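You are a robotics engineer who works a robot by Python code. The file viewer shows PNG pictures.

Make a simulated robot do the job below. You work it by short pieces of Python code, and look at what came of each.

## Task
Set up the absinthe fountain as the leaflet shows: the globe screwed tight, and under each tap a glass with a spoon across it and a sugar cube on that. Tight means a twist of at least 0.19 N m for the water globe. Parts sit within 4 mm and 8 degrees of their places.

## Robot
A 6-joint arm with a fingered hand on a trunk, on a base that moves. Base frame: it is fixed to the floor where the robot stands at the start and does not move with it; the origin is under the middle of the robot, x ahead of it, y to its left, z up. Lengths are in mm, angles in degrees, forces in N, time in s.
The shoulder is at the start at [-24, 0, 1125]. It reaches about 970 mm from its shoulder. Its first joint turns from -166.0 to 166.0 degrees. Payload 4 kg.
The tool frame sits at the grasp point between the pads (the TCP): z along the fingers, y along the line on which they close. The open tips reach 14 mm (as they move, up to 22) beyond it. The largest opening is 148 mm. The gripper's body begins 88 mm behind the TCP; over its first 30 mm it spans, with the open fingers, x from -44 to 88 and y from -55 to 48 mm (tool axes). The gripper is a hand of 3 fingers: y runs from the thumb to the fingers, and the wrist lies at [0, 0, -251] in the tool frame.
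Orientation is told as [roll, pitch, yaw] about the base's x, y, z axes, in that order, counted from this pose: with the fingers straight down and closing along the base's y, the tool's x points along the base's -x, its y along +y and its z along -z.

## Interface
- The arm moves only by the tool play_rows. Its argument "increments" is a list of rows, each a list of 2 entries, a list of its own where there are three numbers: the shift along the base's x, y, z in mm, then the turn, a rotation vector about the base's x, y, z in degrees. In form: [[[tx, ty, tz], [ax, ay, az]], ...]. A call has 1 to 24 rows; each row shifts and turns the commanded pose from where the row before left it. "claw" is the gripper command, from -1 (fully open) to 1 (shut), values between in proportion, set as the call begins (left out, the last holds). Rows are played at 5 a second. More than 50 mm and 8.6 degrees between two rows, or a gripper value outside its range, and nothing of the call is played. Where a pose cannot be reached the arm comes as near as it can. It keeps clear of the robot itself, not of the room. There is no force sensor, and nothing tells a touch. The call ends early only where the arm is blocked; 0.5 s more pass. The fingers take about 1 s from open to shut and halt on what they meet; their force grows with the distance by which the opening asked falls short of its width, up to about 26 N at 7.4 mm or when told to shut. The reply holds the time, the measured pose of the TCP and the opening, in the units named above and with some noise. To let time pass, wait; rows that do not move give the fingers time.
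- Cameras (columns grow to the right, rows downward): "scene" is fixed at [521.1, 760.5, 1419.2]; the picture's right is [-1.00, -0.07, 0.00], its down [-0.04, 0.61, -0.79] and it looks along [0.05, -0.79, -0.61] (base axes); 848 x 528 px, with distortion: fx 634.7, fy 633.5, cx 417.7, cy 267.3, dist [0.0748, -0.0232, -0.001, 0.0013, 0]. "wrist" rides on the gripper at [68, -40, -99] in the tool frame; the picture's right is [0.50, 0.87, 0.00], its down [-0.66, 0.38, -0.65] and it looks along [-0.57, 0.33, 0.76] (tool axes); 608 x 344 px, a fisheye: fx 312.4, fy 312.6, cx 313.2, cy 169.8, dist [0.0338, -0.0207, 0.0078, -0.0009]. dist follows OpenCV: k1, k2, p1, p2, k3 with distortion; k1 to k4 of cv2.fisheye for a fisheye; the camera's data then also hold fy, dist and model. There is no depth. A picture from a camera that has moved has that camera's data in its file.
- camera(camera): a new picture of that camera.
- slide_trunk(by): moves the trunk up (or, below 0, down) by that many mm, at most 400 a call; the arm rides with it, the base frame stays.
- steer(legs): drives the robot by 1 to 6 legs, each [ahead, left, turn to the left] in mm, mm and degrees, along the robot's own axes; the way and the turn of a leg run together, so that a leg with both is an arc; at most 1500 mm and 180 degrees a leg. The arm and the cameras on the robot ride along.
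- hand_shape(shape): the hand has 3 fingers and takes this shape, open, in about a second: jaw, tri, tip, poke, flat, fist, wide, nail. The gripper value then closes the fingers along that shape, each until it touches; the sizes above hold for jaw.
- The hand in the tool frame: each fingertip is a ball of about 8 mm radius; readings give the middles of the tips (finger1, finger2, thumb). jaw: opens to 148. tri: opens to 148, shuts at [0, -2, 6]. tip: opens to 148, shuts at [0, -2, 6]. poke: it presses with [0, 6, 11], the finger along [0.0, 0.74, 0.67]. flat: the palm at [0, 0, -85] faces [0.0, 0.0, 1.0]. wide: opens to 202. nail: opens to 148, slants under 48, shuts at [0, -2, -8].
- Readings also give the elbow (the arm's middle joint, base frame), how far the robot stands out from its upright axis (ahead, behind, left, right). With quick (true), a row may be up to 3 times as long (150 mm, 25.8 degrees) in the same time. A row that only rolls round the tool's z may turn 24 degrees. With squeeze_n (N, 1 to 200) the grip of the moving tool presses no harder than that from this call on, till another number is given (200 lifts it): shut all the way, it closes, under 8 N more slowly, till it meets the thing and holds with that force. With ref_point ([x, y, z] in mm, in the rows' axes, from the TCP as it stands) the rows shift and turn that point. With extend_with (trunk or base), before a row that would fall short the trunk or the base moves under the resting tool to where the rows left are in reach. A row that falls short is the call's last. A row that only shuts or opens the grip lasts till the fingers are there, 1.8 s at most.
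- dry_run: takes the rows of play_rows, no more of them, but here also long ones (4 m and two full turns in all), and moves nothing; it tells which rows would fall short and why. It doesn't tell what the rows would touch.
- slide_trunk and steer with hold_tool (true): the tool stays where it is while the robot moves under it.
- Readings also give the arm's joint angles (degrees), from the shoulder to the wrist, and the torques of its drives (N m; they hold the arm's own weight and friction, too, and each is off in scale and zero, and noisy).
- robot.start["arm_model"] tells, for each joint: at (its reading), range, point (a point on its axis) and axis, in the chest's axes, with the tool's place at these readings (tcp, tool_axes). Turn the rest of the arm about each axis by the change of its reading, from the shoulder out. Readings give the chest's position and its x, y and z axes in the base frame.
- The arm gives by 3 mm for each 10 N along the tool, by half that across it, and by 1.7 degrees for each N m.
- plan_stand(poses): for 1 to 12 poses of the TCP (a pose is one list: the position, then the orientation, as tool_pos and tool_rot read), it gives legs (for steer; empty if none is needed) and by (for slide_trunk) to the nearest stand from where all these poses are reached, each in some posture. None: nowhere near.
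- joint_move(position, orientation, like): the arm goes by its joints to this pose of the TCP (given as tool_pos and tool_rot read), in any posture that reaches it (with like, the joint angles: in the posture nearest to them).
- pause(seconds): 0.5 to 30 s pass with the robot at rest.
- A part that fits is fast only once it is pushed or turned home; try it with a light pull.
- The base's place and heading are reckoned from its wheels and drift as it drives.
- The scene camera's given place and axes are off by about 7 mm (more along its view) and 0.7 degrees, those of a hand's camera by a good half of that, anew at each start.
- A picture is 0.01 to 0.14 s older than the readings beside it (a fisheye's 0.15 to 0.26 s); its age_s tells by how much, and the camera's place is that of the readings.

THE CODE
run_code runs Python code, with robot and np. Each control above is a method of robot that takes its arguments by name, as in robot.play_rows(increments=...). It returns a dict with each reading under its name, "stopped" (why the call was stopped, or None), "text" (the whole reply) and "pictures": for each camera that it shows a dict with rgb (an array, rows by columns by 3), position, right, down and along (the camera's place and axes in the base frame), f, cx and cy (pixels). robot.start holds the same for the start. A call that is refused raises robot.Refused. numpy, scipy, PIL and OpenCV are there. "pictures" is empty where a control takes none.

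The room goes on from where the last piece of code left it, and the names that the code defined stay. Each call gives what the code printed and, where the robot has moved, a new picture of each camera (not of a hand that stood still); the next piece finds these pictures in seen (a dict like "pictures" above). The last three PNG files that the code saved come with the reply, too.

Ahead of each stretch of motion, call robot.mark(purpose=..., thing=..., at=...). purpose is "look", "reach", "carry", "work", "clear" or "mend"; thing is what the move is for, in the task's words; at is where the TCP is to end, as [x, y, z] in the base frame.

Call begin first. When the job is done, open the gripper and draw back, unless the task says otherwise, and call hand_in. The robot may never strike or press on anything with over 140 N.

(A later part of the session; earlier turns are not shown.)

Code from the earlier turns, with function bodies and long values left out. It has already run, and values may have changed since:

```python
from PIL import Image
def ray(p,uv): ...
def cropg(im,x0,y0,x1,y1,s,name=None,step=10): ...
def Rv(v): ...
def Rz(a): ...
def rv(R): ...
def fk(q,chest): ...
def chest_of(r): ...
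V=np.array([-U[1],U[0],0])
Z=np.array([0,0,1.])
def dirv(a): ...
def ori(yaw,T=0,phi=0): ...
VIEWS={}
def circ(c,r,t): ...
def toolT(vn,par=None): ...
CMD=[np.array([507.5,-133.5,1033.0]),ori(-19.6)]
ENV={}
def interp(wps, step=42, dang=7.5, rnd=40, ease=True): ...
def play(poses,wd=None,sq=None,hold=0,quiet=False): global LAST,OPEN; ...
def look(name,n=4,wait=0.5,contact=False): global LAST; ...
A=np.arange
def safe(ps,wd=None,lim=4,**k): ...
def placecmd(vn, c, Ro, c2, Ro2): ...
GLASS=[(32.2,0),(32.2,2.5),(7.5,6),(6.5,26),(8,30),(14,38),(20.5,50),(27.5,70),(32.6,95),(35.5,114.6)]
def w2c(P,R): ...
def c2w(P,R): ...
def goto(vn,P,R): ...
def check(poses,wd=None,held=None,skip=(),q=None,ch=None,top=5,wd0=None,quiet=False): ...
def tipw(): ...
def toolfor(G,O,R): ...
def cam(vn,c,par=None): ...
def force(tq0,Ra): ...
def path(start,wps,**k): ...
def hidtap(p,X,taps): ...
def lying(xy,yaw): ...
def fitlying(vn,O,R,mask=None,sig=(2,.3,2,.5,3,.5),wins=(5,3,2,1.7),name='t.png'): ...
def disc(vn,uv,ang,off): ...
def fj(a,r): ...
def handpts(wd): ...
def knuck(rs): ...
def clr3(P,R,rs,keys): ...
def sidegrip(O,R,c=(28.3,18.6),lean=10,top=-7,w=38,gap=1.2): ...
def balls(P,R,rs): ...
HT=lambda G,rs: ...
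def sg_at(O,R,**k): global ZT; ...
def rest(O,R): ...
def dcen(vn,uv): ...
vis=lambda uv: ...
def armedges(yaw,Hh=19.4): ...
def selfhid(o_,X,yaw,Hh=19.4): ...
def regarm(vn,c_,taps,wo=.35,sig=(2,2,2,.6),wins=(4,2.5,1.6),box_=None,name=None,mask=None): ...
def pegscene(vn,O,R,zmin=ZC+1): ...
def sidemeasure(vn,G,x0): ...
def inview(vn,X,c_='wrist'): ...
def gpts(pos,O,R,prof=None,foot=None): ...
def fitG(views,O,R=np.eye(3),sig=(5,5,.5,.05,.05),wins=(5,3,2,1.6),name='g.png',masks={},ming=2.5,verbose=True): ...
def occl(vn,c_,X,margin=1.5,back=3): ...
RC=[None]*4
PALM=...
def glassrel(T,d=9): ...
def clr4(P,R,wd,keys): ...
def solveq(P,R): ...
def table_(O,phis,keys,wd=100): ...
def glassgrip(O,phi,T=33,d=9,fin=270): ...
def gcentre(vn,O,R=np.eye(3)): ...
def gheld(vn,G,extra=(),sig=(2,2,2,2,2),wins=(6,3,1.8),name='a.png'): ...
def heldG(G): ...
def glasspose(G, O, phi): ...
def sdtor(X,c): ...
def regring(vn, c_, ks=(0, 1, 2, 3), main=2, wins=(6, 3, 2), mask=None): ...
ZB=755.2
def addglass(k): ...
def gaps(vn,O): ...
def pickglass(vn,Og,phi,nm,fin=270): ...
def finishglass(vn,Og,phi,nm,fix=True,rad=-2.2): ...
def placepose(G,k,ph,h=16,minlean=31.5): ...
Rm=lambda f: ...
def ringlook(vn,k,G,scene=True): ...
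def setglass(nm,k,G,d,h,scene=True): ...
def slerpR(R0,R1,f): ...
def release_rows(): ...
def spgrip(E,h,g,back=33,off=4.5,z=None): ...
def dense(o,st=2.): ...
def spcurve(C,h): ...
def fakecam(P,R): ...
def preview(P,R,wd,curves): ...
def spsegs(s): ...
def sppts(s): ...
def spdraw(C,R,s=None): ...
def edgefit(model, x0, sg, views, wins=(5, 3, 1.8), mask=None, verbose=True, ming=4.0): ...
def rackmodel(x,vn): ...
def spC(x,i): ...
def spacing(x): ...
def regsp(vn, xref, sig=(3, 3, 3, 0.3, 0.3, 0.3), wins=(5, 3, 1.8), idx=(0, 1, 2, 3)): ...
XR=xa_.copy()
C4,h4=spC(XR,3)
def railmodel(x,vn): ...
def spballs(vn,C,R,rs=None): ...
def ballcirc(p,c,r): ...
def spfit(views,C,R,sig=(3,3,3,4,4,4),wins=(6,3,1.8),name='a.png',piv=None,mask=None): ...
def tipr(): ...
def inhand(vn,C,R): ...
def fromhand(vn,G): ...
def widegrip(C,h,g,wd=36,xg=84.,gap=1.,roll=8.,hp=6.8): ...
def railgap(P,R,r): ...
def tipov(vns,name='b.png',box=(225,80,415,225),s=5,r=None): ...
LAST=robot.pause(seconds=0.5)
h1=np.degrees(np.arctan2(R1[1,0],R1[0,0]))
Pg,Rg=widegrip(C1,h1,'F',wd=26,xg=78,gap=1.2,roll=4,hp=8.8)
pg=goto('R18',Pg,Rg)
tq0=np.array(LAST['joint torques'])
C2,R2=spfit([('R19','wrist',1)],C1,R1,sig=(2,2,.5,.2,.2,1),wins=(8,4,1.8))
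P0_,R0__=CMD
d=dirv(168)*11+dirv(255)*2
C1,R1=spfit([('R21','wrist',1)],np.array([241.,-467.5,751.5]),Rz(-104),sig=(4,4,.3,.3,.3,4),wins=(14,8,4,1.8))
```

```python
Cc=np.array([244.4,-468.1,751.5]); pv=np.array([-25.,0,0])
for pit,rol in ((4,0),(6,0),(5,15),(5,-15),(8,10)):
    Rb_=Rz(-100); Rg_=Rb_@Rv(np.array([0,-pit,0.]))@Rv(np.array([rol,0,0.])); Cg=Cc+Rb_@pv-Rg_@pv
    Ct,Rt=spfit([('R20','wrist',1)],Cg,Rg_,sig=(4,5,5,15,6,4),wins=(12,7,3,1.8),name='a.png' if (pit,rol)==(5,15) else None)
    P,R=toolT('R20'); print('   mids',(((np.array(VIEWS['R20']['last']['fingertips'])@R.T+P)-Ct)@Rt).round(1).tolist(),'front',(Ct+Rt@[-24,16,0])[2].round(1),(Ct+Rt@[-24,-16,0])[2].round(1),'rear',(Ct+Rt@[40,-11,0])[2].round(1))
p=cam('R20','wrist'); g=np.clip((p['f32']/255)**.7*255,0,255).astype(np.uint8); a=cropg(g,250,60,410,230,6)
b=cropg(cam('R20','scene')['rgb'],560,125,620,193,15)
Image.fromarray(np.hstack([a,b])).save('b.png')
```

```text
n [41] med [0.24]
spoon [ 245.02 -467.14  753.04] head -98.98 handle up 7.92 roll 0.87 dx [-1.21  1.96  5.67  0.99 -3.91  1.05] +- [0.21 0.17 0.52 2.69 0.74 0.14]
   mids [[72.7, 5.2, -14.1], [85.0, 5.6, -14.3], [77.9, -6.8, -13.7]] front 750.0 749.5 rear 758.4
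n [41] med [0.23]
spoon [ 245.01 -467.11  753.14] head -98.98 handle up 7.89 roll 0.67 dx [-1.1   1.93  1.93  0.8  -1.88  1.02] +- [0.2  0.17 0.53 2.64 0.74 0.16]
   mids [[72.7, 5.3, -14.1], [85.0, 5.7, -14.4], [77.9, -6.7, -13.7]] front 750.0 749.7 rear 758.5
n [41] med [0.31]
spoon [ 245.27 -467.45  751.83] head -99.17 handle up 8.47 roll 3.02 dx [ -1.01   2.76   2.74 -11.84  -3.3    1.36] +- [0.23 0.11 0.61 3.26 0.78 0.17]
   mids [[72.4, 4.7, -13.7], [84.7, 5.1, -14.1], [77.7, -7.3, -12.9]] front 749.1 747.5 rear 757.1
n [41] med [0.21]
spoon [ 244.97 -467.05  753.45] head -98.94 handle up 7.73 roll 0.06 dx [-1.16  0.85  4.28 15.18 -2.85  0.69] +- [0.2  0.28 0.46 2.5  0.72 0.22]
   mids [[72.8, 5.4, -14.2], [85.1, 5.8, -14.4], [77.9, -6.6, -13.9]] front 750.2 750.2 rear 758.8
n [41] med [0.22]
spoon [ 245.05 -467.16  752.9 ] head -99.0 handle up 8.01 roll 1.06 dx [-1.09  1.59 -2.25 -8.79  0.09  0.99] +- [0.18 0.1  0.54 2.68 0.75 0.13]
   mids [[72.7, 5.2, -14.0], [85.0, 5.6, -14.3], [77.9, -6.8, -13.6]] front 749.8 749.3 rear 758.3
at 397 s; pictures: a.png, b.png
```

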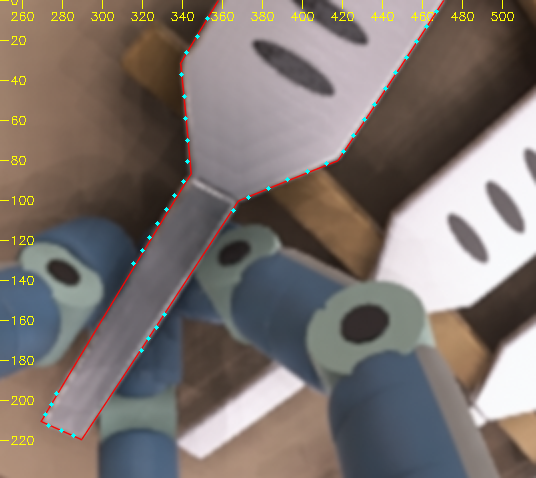

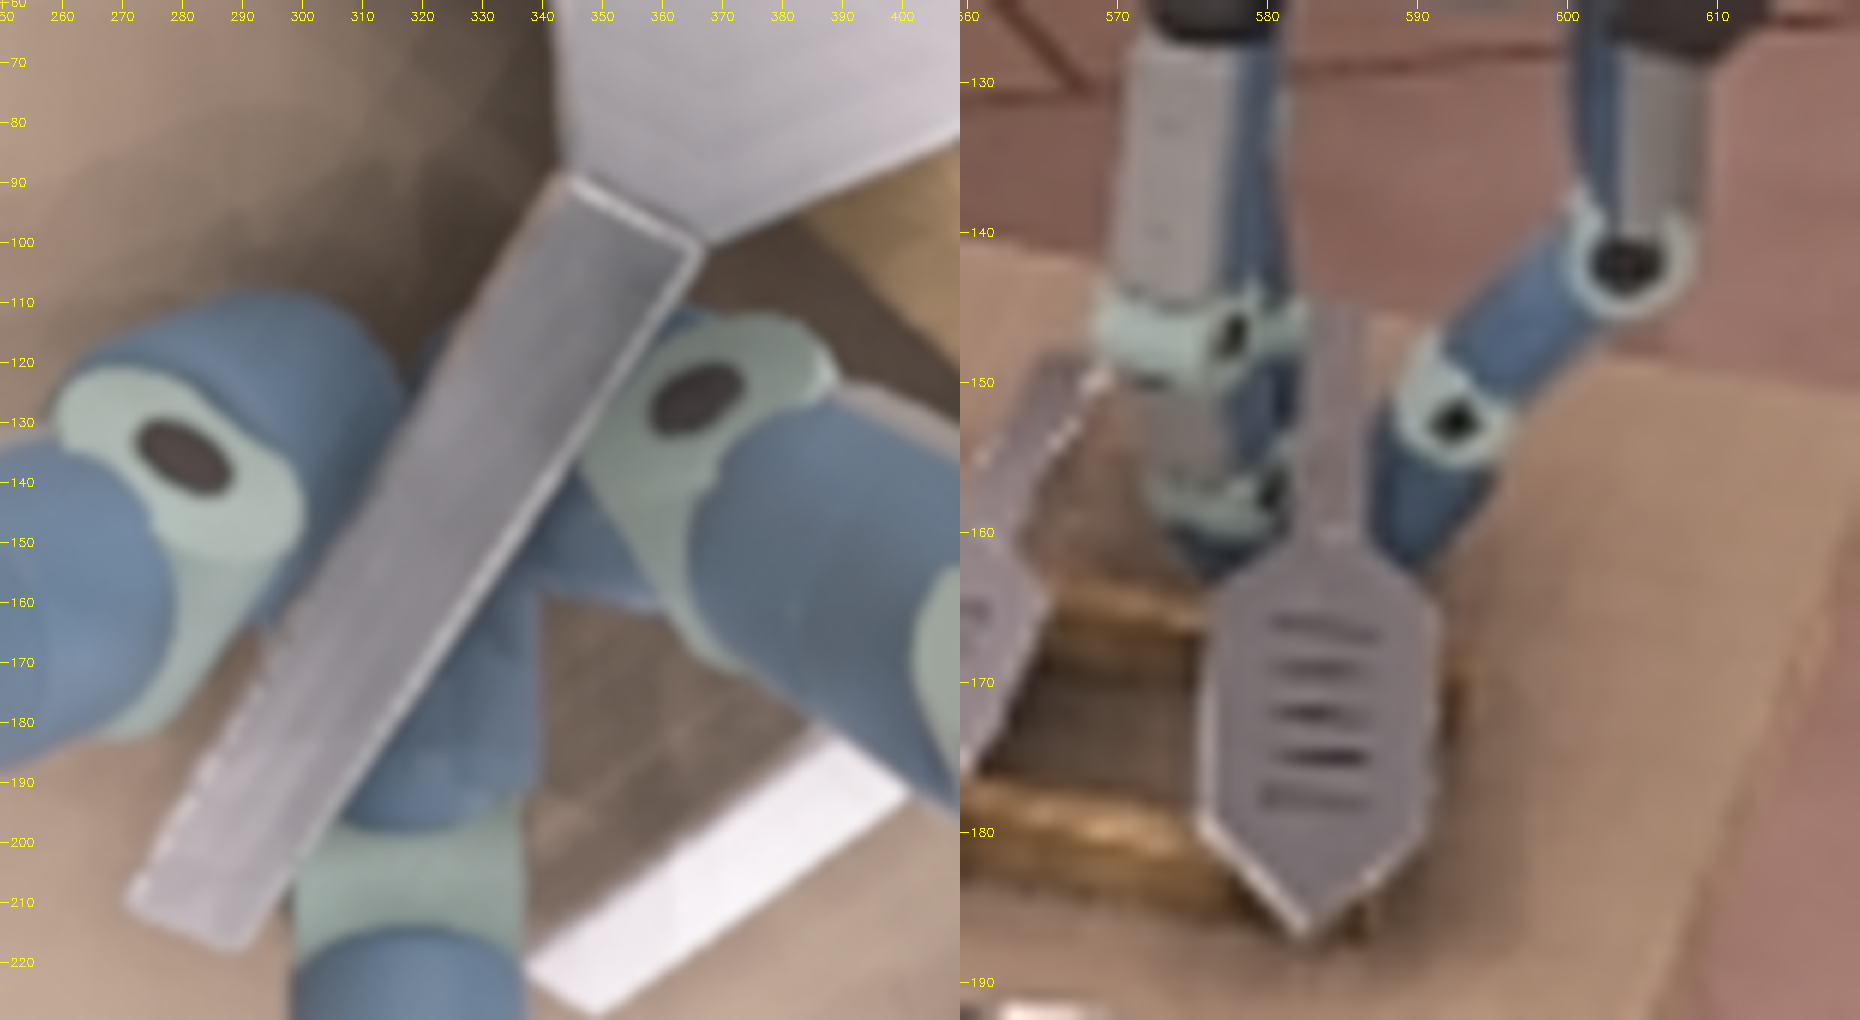

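```python
C1[2]=751.5; h1=np.degrees(np.arctan2(R1[1,0],R1[0,0])); R1=Rz(h1)
def bladegrip(C,h,third=270,wd=45,xp=26.,dz=1.,lam=12.,yo=0.):
    yaw=h+{270:90,30:-150}[third]; R=ori(yaw,lam,h+180); r=8+wd/2; t=R@dirv(third)
    mid=C+dirv(h)*xp+dirv(h+90)*yo+Z*dz
    return mid+t*r/2-R[:,2]*6,R
def mids(P,R,rs): return np.array([dirv(a)*r+Z*6 for a,r in zip((30,150,270),rs)])@R.T+P
Pg,Rg=bladegrip(C1,h1)
for rs in ([30.5]*3,[27.2]*3,[27.2,27.2,23]): print(((mids(Pg,Rg,rs)-C1)@R1).round(1).tolist())
print('rack frame',((mids(Pg,Rg,[30.5]*3)-C4)@np.c_[dirv(250.1),dirv(340.1),Z]).round(1).tolist())
pg=goto('R21',Pg+Z*15,Rg); P0_,R0__=CMD
ps=[(P0_+Z*7,R0__)]+path((P0_+Z*7,R0__),[(P0_+Z*19,slerpR(R0__,pg[1],.1)),(pg[0]+Z*5,slerpR(R0__,pg[1],.8)),pg],ease=False,dang=8)
qs,e,res=check(ps,45,top=3,skip=('spoons',)); print(qs.round(0)[::3])
for P_,R_ in ps: b=balls(*c2w(P_,R_),[30]*3); print((b[:,2]-751.6).round(0),end=' ')
cur=sum([spdraw(spC(XR,i)[0],Rz(spC(XR,i)[1])) for i in range(3)],[])+spdraw(C1,R1)
Image.fromarray(np.hstack([preview(Pg+Z*hz,Rg,wd,cur+[circ(C1-Z*2,35.5,A(0,361,5.))]) for hz,wd in ((60,45),(15,45),(0,36))])).save('b.png')
```

```text
[[26.0, -26.4, 1.0], [26.0, 26.4, 1.0], [70.8, 0.0, 10.5]]
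[[27.6, -23.6, 1.3], [27.6, 23.6, 1.3], [67.5, -0.0, 9.8]]
[[27.6, -23.6, 1.3], [27.6, 23.6, 1.3], [63.4, -0.0, 9.0]]
rack frame [[36.0, -41.4, 0.9], [27.4, 10.7, 0.9], [75.9, -8.1, 10.4]]
n 13 ikerr 0.3 qend [  47.   46.    0.  110.   -9.    9. -138.] maxdq [1. 2. 0. 2. 2. 3. 9.] min|J6| 9.0
  clear [('table', (5.9, 0, 11)), ('tray', (84.9, 12, 16)), ('base', (256.4, 12, 15))]
[[  50.   55.    0.   88.    4.   34.  -63.]
 [  50.   52.    0.   91.    0.   32.  -74.]
 [  48.   49.    0.   98.   -5.   26.  -91.]
 [  47.   47.    0.  104.   -9.   18. -108.]
 [  47.   45.    0.  109.  -10.   11. -128.]]
[4. 4. 8.] [13. 13. 17.] [16. 17. 21.] [16. 17. 22.] [16. 18. 23.] [17. 18. 24.] [17. 19. 25.] [18. 19. 26.] [18. 20. 28.] [19. 20. 29.] [18. 19. 28.] [17. 17. 27.] [15. 15. 25.]
at 397 s; pictures: b.png
```

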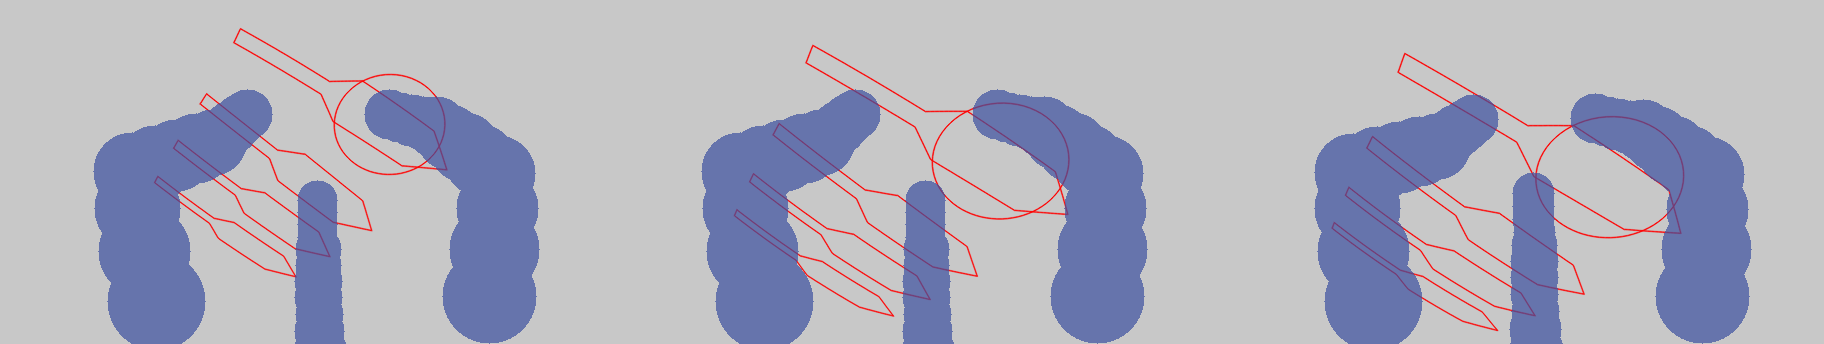

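```python
Pg,Rg=bladegrip(C1,h1,dz=1.5,lam=10)
pg=goto('R21',Pg+Z*14,Rg); P0_,R0__=CMD
ps=[(P0_+Z*7,R0__)]+path((P0_+Z*7,R0__),[(P0_+Z*19,slerpR(R0__,pg[1],.1)),(pg[0]+Z*5,slerpR(R0__,pg[1],.8)),pg],ease=False,dang=8)
qs,e,res=check(ps,45,top=3,skip=('spoons',))
robot.mark(purpose='reach',thing='spoon',at=[float(v) for v in pg[0]])
play(ps[:2],quiet=True); play(ps[2:],wd=45); look('R22',n=10,wait=0.5)
uv=regsp('R22',XR,idx=(0,1,2))
C2,R2=spfit([('R22','wrist',1)],C1,R1,sig=(2,2,.3,.2,.2,1),wins=(8,4,1.8))
def spmids(vn,C,R,rs=None):
    P,Rt=toolT(vn); m=mids(P,Rt,rs) if rs is not None else np.array(VIEWS[vn]['last']['fingertips'])@Rt.T+P
    m=(m-C)@R; print('tip middles in spoon frame',m.round(1).tolist()); return m
spmids('R22',C2,R2,[30.5]*3)
```

```text
n 13 ikerr 0.3 qend [  48.   46.    0.  108.   -0.   12. -146.] maxdq [ 0.  1.  0.  2.  3.  2. 10.] min|J6| 12.0
  clear [('table', (5.9, 0, 11)), ('tray', (86.0, 12, 17)), ('base', (257.9, 12, 15))]
t 400.6 pos [227.1, -506.8, 774.9] err [ 1.78 -1.25  1.9 ] [ 0.37 -0.19 -0.05] w 44.4 q [48.1, 46.1, 0.0, 107.9, 1.1, 12.3, -147.9] 
   tq [1.79, -19.14, -0.08, -4.25, 0.02, -0.1, -0.05] tips [[25.8, 14.6, 6.0], [-26.7, 14.9, 5.6], [-0.1, -30.2, 5.6]]
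R22 P [ 226.97 -506.15  774.86] read-Pm [ 0.27  0.09 -0.27] Pm-cmd-b [-0.49 -1.14  0.37] rot-cmd [ 0.34 -0.23 -0.19] w 44.4
n [143] med [0.1]
R22 view off [-0.79 -0.61  1.19  0.04  0.18 -0.09] +- [0.35 0.34 0.48 0.14 0.11 0.14]
n [67] med [0.23]
spoon [ 234.43 -466.11  751.42] head -100.55 handle up 0.09 roll -0.01 dx [ 0.23  0.1   0.05 -0.01 -0.09 -0.03] +- [0.12 0.14 0.23 0.19 0.16 0.13]
tip middles in spoon frame [[26.8, -27.4, 15.9], [26.6, 25.4, 16.0], [71.8, -0.9, 24.0]]
at 401 s; pictures: scene, wrist, a.png
```

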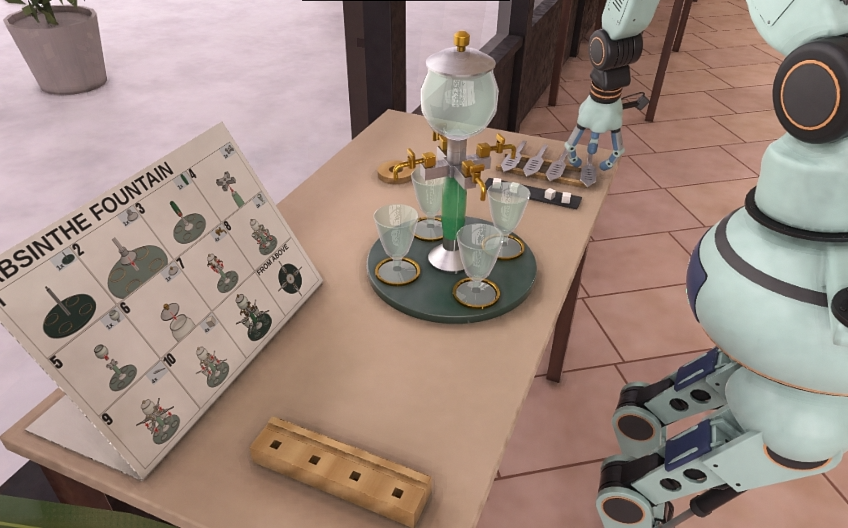

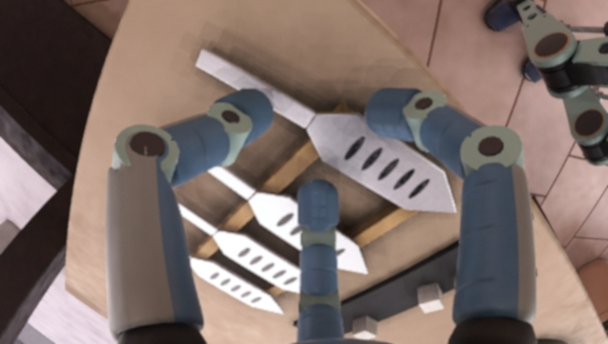

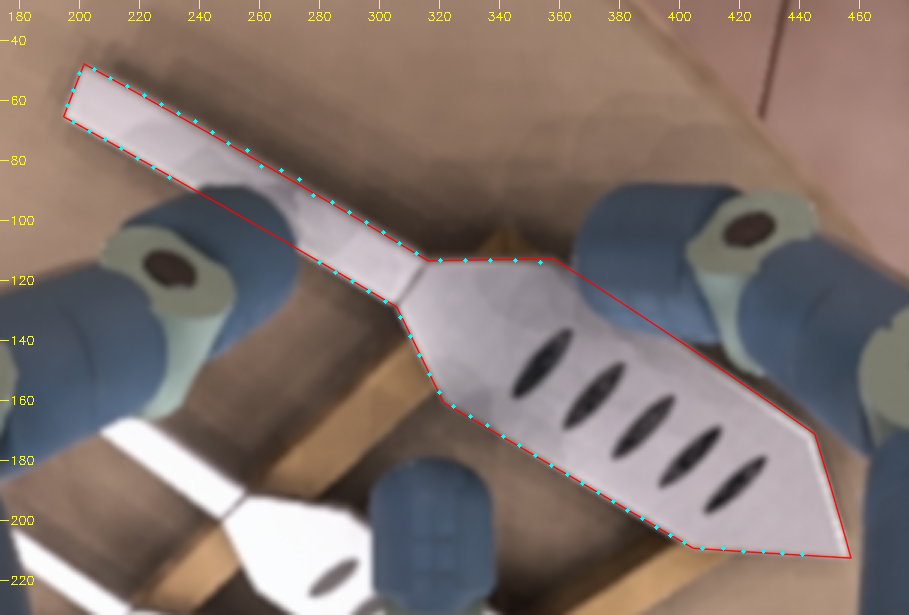

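```python
C1=C2.copy(); C1[2]=751.5; h1=np.degrees(np.arctan2(R2[1,0],R2[0,0])); R1=Rz(h1)
Pg,Rg=bladegrip(C1,h1,dz=1.3,lam=10,xp=25.8)
pg=goto('R22',Pg,Rg); print(pg[0]-CMD[0],rv(pg[1]@CMD[1].T)); tq0=np.array(LAST['joint torques'])
robot.mark(purpose='reach',thing='spoon',at=[float(v) for v in pg[0]])
play([(pg[0]+Z*z,pg[1]) for z in (10,5,2,0)]); print(force(tq0,np.eye(3))); look('R23',n=10,wait=0)
uv=regsp('R23',XR,idx=(0,1,2))
C2,R2=spfit([('R23','wrist',1)],C1,R1,sig=(2,2,1,1,1,1),wins=(8,4,1.8)); spmids('R23',C2,R2,[30.5]*3)
```

```text
[  1.11   0.68 -14.69] [ 0.21  0.02 -0.21]
t 402.2 pos [228.1, -505.4, 760.6] err [ 1.67 -0.53  2.29] [ 0.05 -0.19  0.06] w 44.4 q [47.7, 48.1, 0.0, 107.2, 0.8, 11.0, -147.0] 
   tq [2.07, -19.69, -0.59, -4.67, 0.1, -0.16, -0.13] tips [[25.8, 14.6, 6.0], [-26.7, 14.9, 5.6], [-0.1, -30.2, 5.6]]
[-0.21 -0.02 -0.53]
R23 P [ 228.14 -505.32  759.99] read-Pm [0.09 0.19 0.58] Pm-cmd-b [-0.42 -0.93  0.1 ] rot-cmd [ 0.14 -0.21 -0.02] w 44.4
n [133] med [0.1]
R23 view off [-0.49 -0.74  1.44  0.07  0.18 -0.04] +- [0.38 0.31 0.44 0.14 0.11 0.15]
n [64] med [0.17]
spoon [ 234.3  -466.    753.27] head -100.69 handle up -1.92 roll 0.45 dx [-0.13 -0.35 -1.08  0.45  1.92 -0.15] +- [0.15 0.21 0.35 0.46 0.28 0.17]
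tip middles in spoon frame [[26.0, -25.9, 0.6], [25.7, 26.9, 0.2], [70.6, 0.9, 10.0]]
at 402 s; pictures: scene, wrist, a.png
```

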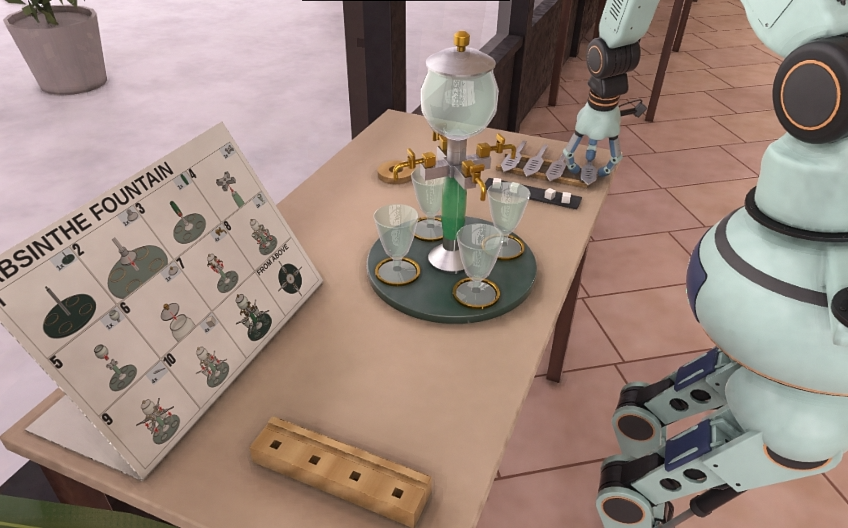

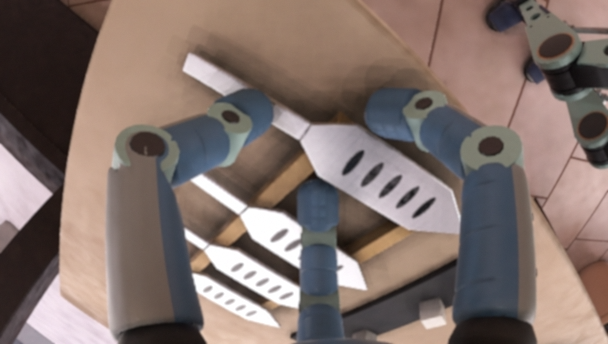

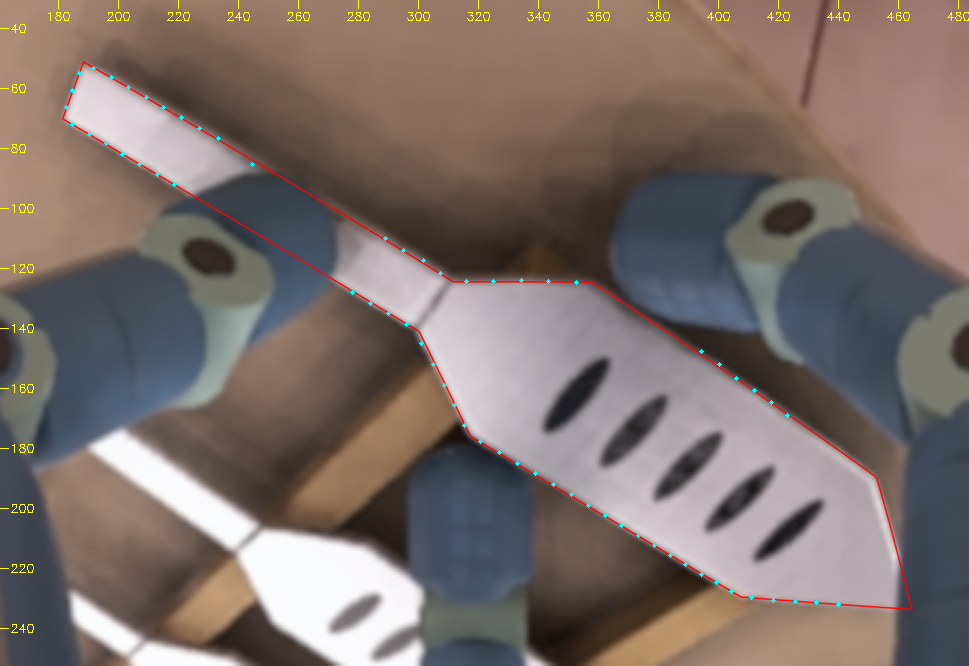

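```python
play([],wd=31,sq=6,hold=1); look('R24',n=10,wait=0.8,contact=True)
uv=regsp('R24',XR,idx=(0,1,2))
C1,R1=spfit([('R24','wrist',1)],C2,R2,sig=(3,2,3,3,5,3),wins=(12,7,3,1.8)); print(tipr(),LAST['fingertips']); spmids('R24',C1,R1)
```

```text
t 403.3 pos [228.2, -504.9, 760.5] err [ 1.77 -0.03  2.19] [ 0.15 -0.21  0.06] w 33.8 q [47.7, 48.1, 0.0, 107.3, 0.9, 11.0, -147.1] 
   tq [2.21, -20.54, -0.26, -5.24, 0.08, -0.25, -0.05] tips [[22.0, 10.0, 5.3], [-21.9, 10.3, 5.2], [0.2, -19.3, 3.8]]
R24 P [ 228.11 -505.18  760.13] read-Pm [0.09 0.18 0.57] Pm-cmd-b [-0.31 -0.52  0.21] rot-cmd [ 0.2  -0.22  0.05] w 32.3
n [114] med [0.11]
R24 view off [-0.7  -0.33  0.93  0.02  0.15 -0.09] +- [0.43 0.32 0.49 0.15 0.12 0.16]
n [51] med [0.11]
spoon [ 233.27 -468.53  757.61] head -97.89 handle up -7.85 roll -1.52 dx [ 1.98  3.56 -4.38 -2.22  5.9   2.85] +- [0.2  0.24 0.4  0.79 0.35 0.25]
[23.56 24.51 19.3 ] [[21.6, 9.4, 5.1], [-21.7, 11.4, 5.6], [0.2, -19.3, 3.8]]
tip middles in spoon frame [[27.5, -22.2, -0.1], [27.6, 21.1, 0.3], [55.3, -2.3, 10.7]]
at 404 s; pictures: scene, wrist, a.png
```

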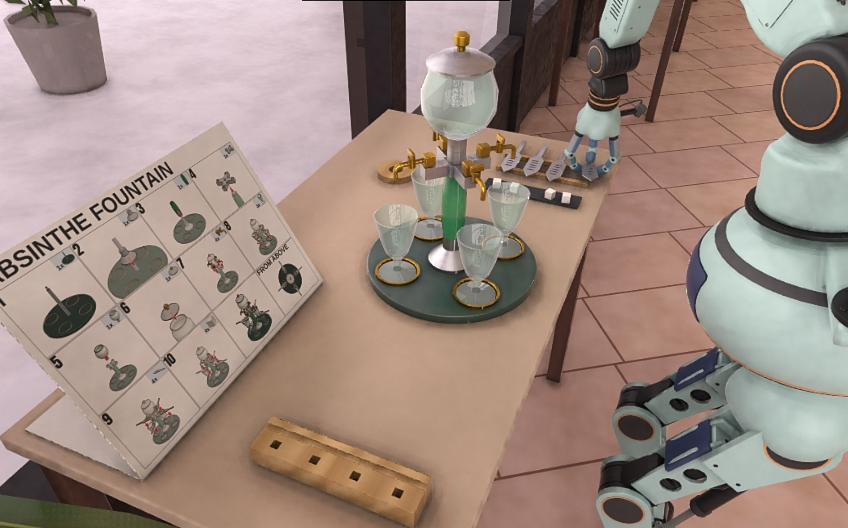

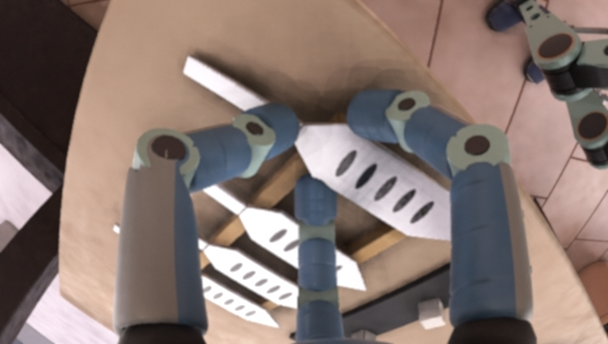

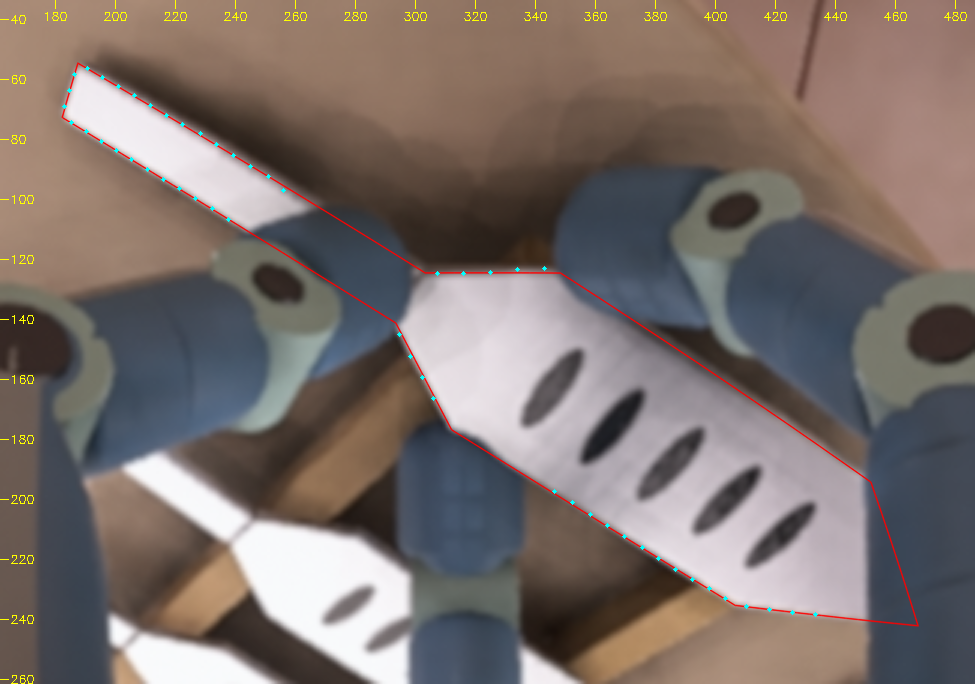

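```python
Gs=inhand('R24',C1,R1)
P0_,R0__=CMD
robot.mark(purpose='carry',thing='spoon',at=[float(v) for v in P0_+Z*22])
play([(P0_+Z*z,R0__) for z in (2,6,13,22)]); look('R25',n=10,wait=0.5)
regsp('R25',XR,idx=(0,1,2))
C1,R1=spfit([('R25','wrist',1)],*fromhand('R25',Gs),sig=(2,2,3,4,6,3),wins=(12,7,3,1.8),piv=np.array([27.,0,0])); print(tipr(),LAST['fingertips']); spmids('R25',C1,R1)
```

```text
t 405.3 pos [228.5, -503.6, 782.6] err [2.07 1.27 2.29] [ 0.05 -0.19  0.06] w 33.1 q [48.0, 45.1, 0.0, 108.6, 0.9, 12.6, -147.4] 
   tq [1.92, -19.15, -0.36, -4.76, -0.04, -0.02, -0.07] tips [[21.6, 9.4, 5.1], [-21.6, 10.1, 5.2], [0.2, -19.3, 3.8]]
R25 P [ 228.1  -504.59  781.85] read-Pm [0.65 0.86 0.48] Pm-cmd-b [-0.48  0.11 -0.1 ] rot-cmd [ 0.14 -0.21 -0.  ] w 32.4
n [122] med [0.09]
R25 view off [-0.91  0.07  0.35  0.01  0.13 -0.13] +- [0.24 0.34 0.39 0.15 0.1  0.15]
n [52] med [0.1]
spoon [ 233.46 -468.95  780.06] head -99.21 handle up -9.69 roll -1.11 dx [ 1.11 -0.04  0.62  0.58  1.94 -1.17] +- [0.22 0.27 0.37 0.79 0.37 0.26]
[23.56 23.84 17.8 ] [[21.6, 9.4, 5.1], [-21.6, 10.1, 5.2], [0.1, -17.8, 4.3]]
tip middles in spoon frame [[26.9, -22.2, -0.5], [27.2, 21.0, 0.2], [52.6, -1.5, 10.0]]
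at 406 s; pictures: scene, wrist, a.png
```

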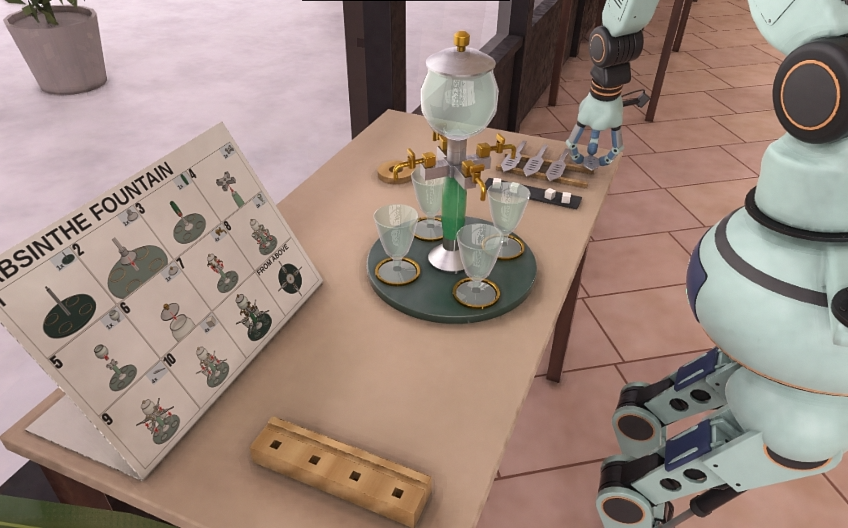

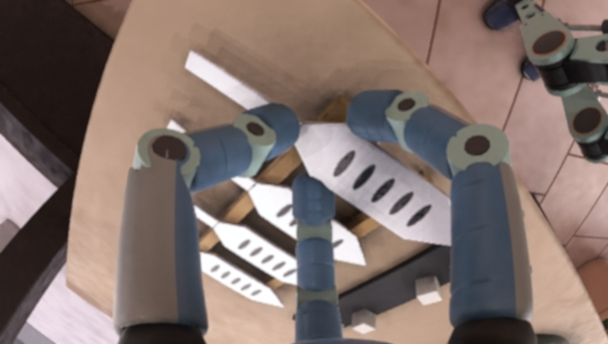

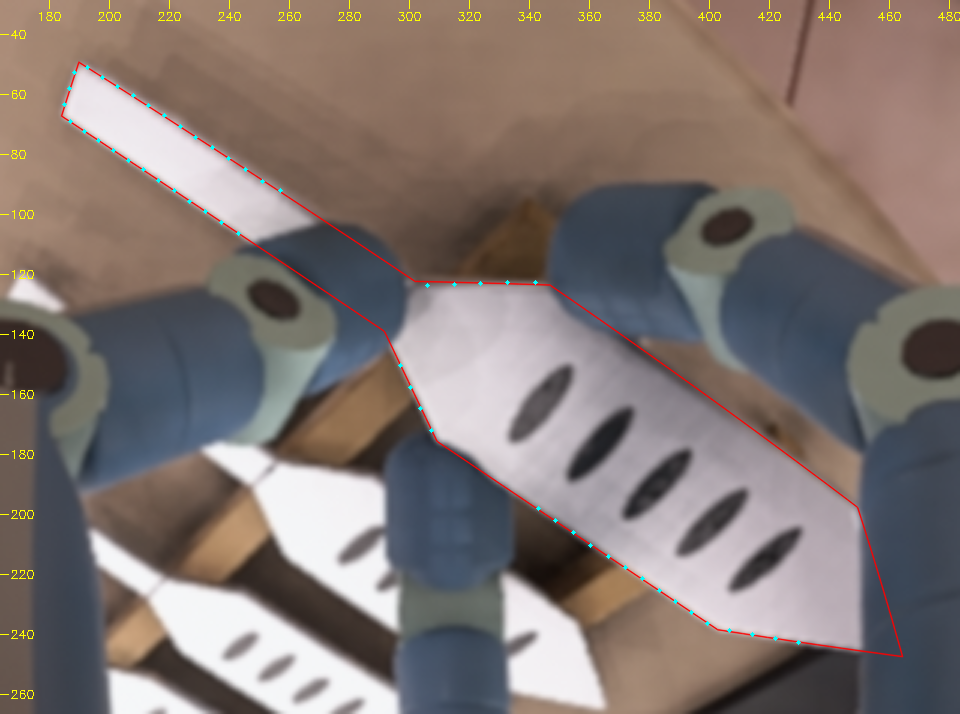

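```python
Gs=inhand('R25',C1,R1)
p=cam('R25','wrist')
for uv in ((343.5,163),(363.5,176),(382.5,189.5),(401,202.5),(418.5,215)):
    v=ray(p,np.array(uv))[0]; t=((C1-p['position'])@R1[:,2])/(v@R1[:,2]); print(((p['position']+v*t-C1)@R1).round(1),end=' ')
print(); print(np.array(GLASS)[-6:] , np.array(GLASS)[:,1].max())
ZR=ZB+115.
def heldS(G): 
    X=np.vstack(spdraw(np.zeros(3),np.eye(3)))[::2]; X=X@G[1].T+G[0]
    return np.vstack([np.c_[X,np.full(len(X),2.)],PALM,knuck([26]*3)])
def relpitch(G): return np.degrees(np.arcsin(G[1][2,0]))
def spplace(G,Cg,h,lam,hz=10.5,xp=27.):
    # tool pose: spoon heading h, hand leaning lam toward the tip, pinch line hz over the rim, over its final place
    pit=relpitch(G)-lam; Rs_=Rz(h)@Rv(np.array([0,pit,0.])); pin=Cg*[1,1,0]+dirv(h)*(xp+.5)+Z*(ZR+hz)
    return toolfor(G,pin-Rs_@[xp,0,0],Rs_)
print(relpitch(Gs))
HS=heldS(Gs); HK=[24.5+90*k for k in range(4)]
for lam in (0,4,8,12):
    P_,R_=spplace(Gs,RC[2],HK[2],lam); print(lam,P_,np.degrees(np.arccos(-R_[2,2])))
    q0=solveq(P_,R_) if False else None
    ps=interp([w2c(P_+Z*20,R_),w2c(P_,R_)]); check(ps[-1:],36,held=HS,wd0=36,top=5,q=[13,20,0,125,0,20,-60])
```

```text
[23.4  0.2  0. ] [12.8 -0.2  0. ] [ 2.2 -0.   0. ] [-8.5  0.  -0. ] [-19.1   0.1   0. ] 
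[[  8.   30. ]
 [ 14.   38. ]
 [ 20.5  50. ]
 [ 27.5  70. ]
 [ 32.6  95. ]
 [ 35.5 114.6]] 114.6
19.920937774736952
0 [ 392.81 -196.15  885.71] 0.9141720888304427
Traceback (most recent call last):
  File "code306", line 20, in <module>
    ps=interp([w2c(P_+Z*20,R_),w2c(P_,R_)]); check(ps[-1:],36,held=HS,wd0=36,top=5,q=[13,20,0,125,0,20,-60])
                                             ~~~~~^^^^^^^^^^^^^^^^^^^^^^^^^^^^^^^^^^^^^^^^^^^^^^^^^^^^^^^^^^
  File "code110", line 14, in check
    P=P+BOFF[STAND]; q,e=ik(P,R,ch,q); qs.append(q); emax=max(emax,e)
                         ~~^^^^^^^^^^
  File "code7", line 19, in ik
    P,Q,pts,axs=fk(q,chest)
                ~~^^^^^^^^^
  File "code7", line 13, in fk
    Ri=Rv(AX[i]/np.linalg.norm(AX[i])*(q[i]-q0[i]))
                                            ~~^^^
TypeError: 'NoneType' object is not subscriptable
at 406 s; pictures: none, as the robot has not moved
```

```python
q0=np.array(robot.start['arm_model']['at'],float)
Pf,Qf,_,_=fk(np.array(LAST['joint angles']),chest_of(LAST)); print(Pf,LAST['tool_pos'])
import types,builtins
used=set()
def walk(co):
    used.update(co.co_names)
    for k in co.co_consts:
        if isinstance(k,types.CodeType): walk(k)
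for n_,f_ in list(globals().items()):
    if isinstance(f_,types.FunctionType) and f_.__globals__ is globals(): walk(f_.__code__)
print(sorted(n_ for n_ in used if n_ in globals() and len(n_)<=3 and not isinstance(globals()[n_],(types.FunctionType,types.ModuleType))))
for lam in (0,4,8,12):
    P_,R_=spplace(Gs,RC[2],HK[2],lam); print(lam,P_,np.degrees(np.arccos(-R_[2,2])))
    check([w2c(P_,R_)],36,held=HS,wd0=36,top=5,q=[13,20,0,125,0,20,-60])
```

```text
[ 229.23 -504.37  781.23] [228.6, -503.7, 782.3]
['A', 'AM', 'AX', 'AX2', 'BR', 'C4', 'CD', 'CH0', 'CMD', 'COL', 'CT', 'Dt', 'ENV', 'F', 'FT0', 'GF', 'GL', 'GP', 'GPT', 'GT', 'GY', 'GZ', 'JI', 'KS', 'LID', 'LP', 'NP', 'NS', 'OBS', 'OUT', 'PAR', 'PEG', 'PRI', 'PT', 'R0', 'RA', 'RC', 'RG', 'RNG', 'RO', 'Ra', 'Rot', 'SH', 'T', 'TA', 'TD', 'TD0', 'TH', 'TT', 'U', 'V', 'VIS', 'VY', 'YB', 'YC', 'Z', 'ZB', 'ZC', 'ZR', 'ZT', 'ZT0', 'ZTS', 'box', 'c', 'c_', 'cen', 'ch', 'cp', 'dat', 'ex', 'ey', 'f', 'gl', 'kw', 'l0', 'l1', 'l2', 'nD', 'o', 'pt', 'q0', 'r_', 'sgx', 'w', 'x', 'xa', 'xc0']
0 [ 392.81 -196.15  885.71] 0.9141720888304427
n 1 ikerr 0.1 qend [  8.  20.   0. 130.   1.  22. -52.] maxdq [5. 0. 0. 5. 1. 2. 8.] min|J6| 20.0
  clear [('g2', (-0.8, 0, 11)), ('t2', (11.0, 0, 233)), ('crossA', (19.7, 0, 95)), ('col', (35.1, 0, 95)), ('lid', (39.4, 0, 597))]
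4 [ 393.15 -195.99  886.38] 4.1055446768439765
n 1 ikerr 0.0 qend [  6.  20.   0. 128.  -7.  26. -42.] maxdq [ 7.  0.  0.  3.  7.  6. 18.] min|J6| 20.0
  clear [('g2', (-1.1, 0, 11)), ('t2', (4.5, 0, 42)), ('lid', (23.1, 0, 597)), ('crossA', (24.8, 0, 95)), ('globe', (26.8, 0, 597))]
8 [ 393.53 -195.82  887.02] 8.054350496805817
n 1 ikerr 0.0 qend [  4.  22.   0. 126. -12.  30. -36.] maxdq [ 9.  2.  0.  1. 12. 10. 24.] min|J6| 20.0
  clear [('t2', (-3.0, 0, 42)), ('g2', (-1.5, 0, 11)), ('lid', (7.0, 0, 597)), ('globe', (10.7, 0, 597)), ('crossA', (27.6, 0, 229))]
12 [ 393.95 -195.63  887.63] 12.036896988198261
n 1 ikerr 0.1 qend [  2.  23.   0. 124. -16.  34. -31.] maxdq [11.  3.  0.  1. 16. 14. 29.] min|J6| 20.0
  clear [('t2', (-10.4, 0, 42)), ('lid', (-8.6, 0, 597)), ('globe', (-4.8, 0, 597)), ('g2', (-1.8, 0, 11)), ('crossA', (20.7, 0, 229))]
at 406 s; pictures: none, as the robot has not moved
```

```python
def spplace(G,Cg,h,lam,hz=10.5,xp=27.,x0=.8):
    pit=relpitch(G)-lam; Rs_=Rz(h)@Rv(np.array([0,pit,0.])); pin=Cg*[1,1,0]+dirv(h)*(xp-x0)+Z*(ZR+hz)
    return toolfor(G,pin-Rs_@[xp,0,0],Rs_)
ZR=ZB+114.6
ENV['spoons']=(ENV['spoons'][0],np.array([338.,-531.,746.]),ENV['spoons'][2],np.array([100.,85.,6.5]))
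P_,R_=spplace(Gs,RC[2]+[-.7,.9,0],HK[2],3,hz=22); pp=w2c(P_,R_)
P0_,R0__=CMD
wps=[(P0_+Z*45+V*12,slerpR(R0__,pp[1],.08)),(np.array([285,-330,890]),slerpR(R0__,pp[1],.6)),(pp[0]+dirv(215)*55+Z*6,slerpR(R0__,pp[1],.97)),pp]
ps=interp(wps,step=30)
qs=safe(ps,36,held=HS,wd0=36,top=6,lim=3); print(qs[::3].round(0))
robot.mark(purpose='carry',thing='spoon',at=[float(v) for v in pp[0]])
play(ps); look('R26',n=10)
regring('R26','wrist',main=2); regring('R26','scene',main=2)
C1,R1=spfit([('R26','wrist',1)],*fromhand('R26',Gs),sig=(2,2,3,4,6,3),wins=(12,7,3,1.8),piv=np.array([27.,0,0])); print(tipr(),LAST['fingertips']); spmids('R26',C1,R1)
```

```text
n 15 ikerr 0.3 qend [  6.  19.   0. 129.  -5.  26. -45.] maxdq [4. 4. 0. 3. 1. 2. 9.] min|J6| 13.0
  clear [('t2', (8.6, 14, 229)), ('g2', (10.1, 14, 11)), ('crossA', (12.4, 14, 95)), ('spoons', (22.0, 0, 140)), ('globe', (30.8, 14, 232)), ('lid', (31.6, 14, 597))]
[[  48.   45.    0.  108.    1.   13. -147.]
 [  45.   36.    0.  115.   -2.   17. -133.]
 [  38.   27.    0.  124.   -5.   19. -109.]
 [  29.   19.    0.  131.   -5.   22.  -85.]
 [  16.   16.    0.  133.   -4.   24.  -60.]
 [   6.   19.    0.  129.   -5.   26.  -45.]]
t 409.5 pos [395.3, -196.4, 897.9] err [ 3.16 -0.5   2.18] [-0.12 -0.24 -0.39] w 33.2 q [6.4, 18.7, 0.0, 128.8, -4.6, 26.0, -44.3] 
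   tq [-0.5, -13.91, -0.25, -5.17, -0.05, 0.15, -0.08] tips [[21.6, 9.4, 5.1], [-21.6, 9.1, 4.8], [0.2, -18.5, 3.7]]
R26 P [ 394.72 -196.47  897.53] read-Pm [0.34 0.31 0.28] Pm-cmd-b [ 0.83 -1.11  0.31] rot-cmd [-0.08 -0.28 -0.42] w 31.5
R26 wrist ring off [-0.34 -0.16 -0.79] +- [0.19 0.12 0.57] 46 113 0.1
R26 scene ring off [ 0.43  0.65 -0.01] +- [0.24 0.52 0.29] 51 218 0.12
n [50] med [0.15]
spoon [ 427.58 -181.58  897.5 ] head -158.03 handle up -14.91 roll 9.17 dx [-0.76 -0.88 -0.97  9.9  -2.41 -1.89] +- [0.22 0.32 0.48 1.15 0.47 0.24]
[24.55 22.41 17.8 ] [[22.6, 9.6, 6.5], [-20.1, 9.9, 5.1], [0.1, -17.8, 4.2]]
tip middles in spoon frame [[28.7, -22.1, 2.9], [27.3, 20.3, -2.2], [53.8, 2.1, 9.9]]
at 410 s; pictures: scene, wrist, a.png
```

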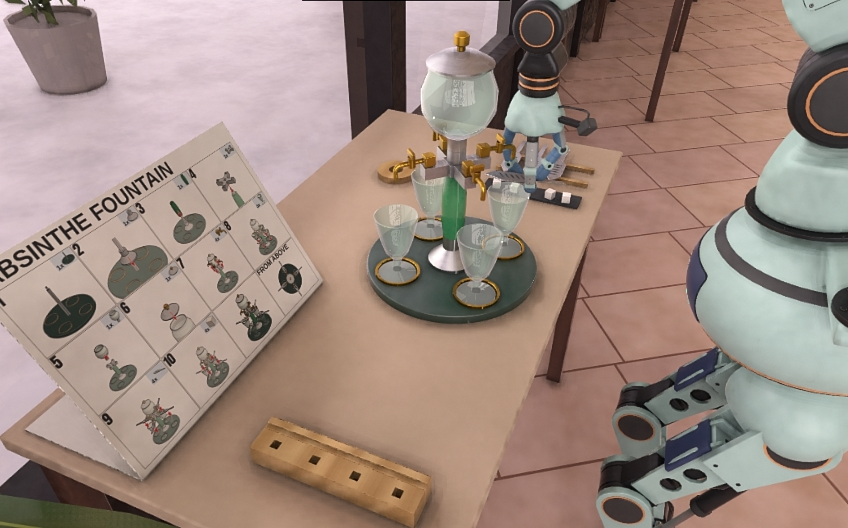

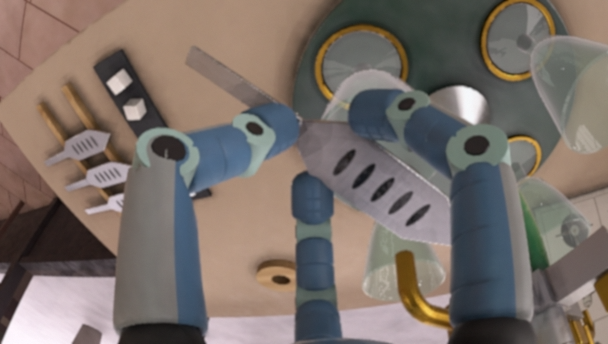

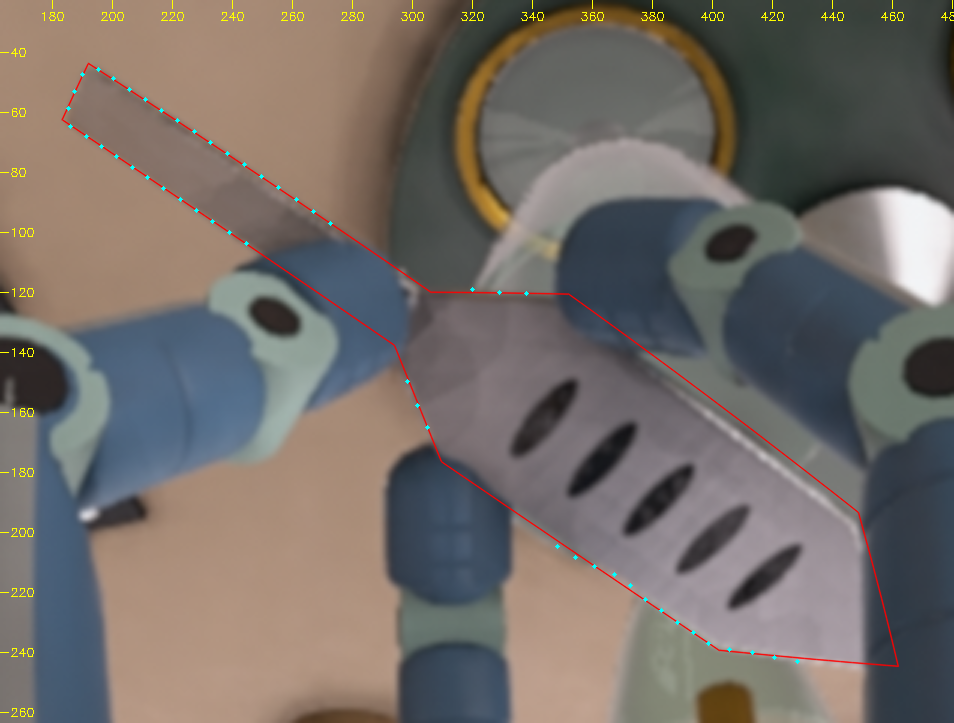

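```python
def sprelease(vn,C,R,Cg,h,x0=.8,hz=10.3):
    P,Rt=toolT(vn); m=np.array(VIEWS[vn]['last']['fingertips'])@Rt.T+P; ms=(m-C)@R; pr=np.argsort(ms[:,0])[:2]; xp=ms[pr,0].mean()
    pin=C+R@[xp,0,0]; hd=np.degrees(np.arctan2(R[1,0],R[0,0])); dh=(h-hd+180)%360-180
    nom=mids(P,Rt,[24]*3)[pr,2].min()
    tg=Cg*[1,1,0]+dirv(h)*(xp-x0+.3)+Z*(pin[2]+ZR+hz-nom)
    return placecmd(vn,pin,np.eye(3),tg,Rz(dh))
pr_=sprelease('R26',C1,R1,np.array([426.6,-181.0,0]),HK[2]); print(pr_[0]-CMD[0],rv(pr_[1]@CMD[1].T))
dz=CMD[0][2]-pr_[0][2]
robot.mark(purpose='carry',thing='spoon',at=[float(v) for v in pr_[0]])
play([(pr_[0]+Z*dz*f_,pr_[1]) for f_ in (.6,.25,0)],quiet=True)
robot.mark(purpose='clear',thing='spoon',at=[float(v) for v in pr_[0]])
play([],wd=48,hold=1); look('R27',n=10,wait=0.5)
regring('R27','wrist',main=2); regring('R27','scene',main=2)
C1,R1=spfit([('R27','wrist',1)],np.array([427.3,-180.7,ZR+2.3]),Rz(HK[2]),sig=(5,5,1.5,2,2,6),wins=(14,8,4,1.8),piv=np.array([0.,0,0])); print(C1-RC[2]); spmids('R27',C1,R1)
```

```text
[-0.74 -1.08 -9.64] [-0.   -0.    2.53]
t 412.0 pos [394.8, -196.9, 888.5] err [3.4  0.08 2.43] [-0.07 -0.34 -0.42] w 48.8 q [6.6, 19.9, 0.0, 129.0, -4.8, 24.4, -46.8] 
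   tq [0.07, -14.08, -0.57, -4.82, 0.04, 0.09, -0.12] tips [[27.6, 17.5, 6.0], [-28.8, 17.4, 6.2], [-0.7, -32.5, 5.8]]
R27 P [ 393.79 -197.72  887.67] read-Pm [0.84 1.23 0.73] Pm-cmd-b [ 0.56 -1.36 -0.  ] rot-cmd [-0.08 -0.34 -0.43] w 49.2
R27 wrist ring off [-0.3   0.27 -0.2 ] +- [0.18 0.13 0.53] 41 132 0.12
R27 scene ring off [ 0.42  0.64 -0.01] +- [0.24 0.52 0.29] 50 217 0.13
n [63] med [0.31]
spoon [ 430.54 -178.51  871.98] head -154.82 handle up 0.8 roll -0.95 dx [-3.85 -0.64 -0.12 -0.95 -0.8   0.67] +- [0.19 0.3  0.37 0.65 0.38 0.24]
[  3.47   3.06 117.98]
tip middles in spoon frame [[24.6, -28.8, 7.0], [24.7, 29.0, 9.2], [74.5, 0.7, 10.2]]
at 412 s; pictures: scene, wrist, a.png
```

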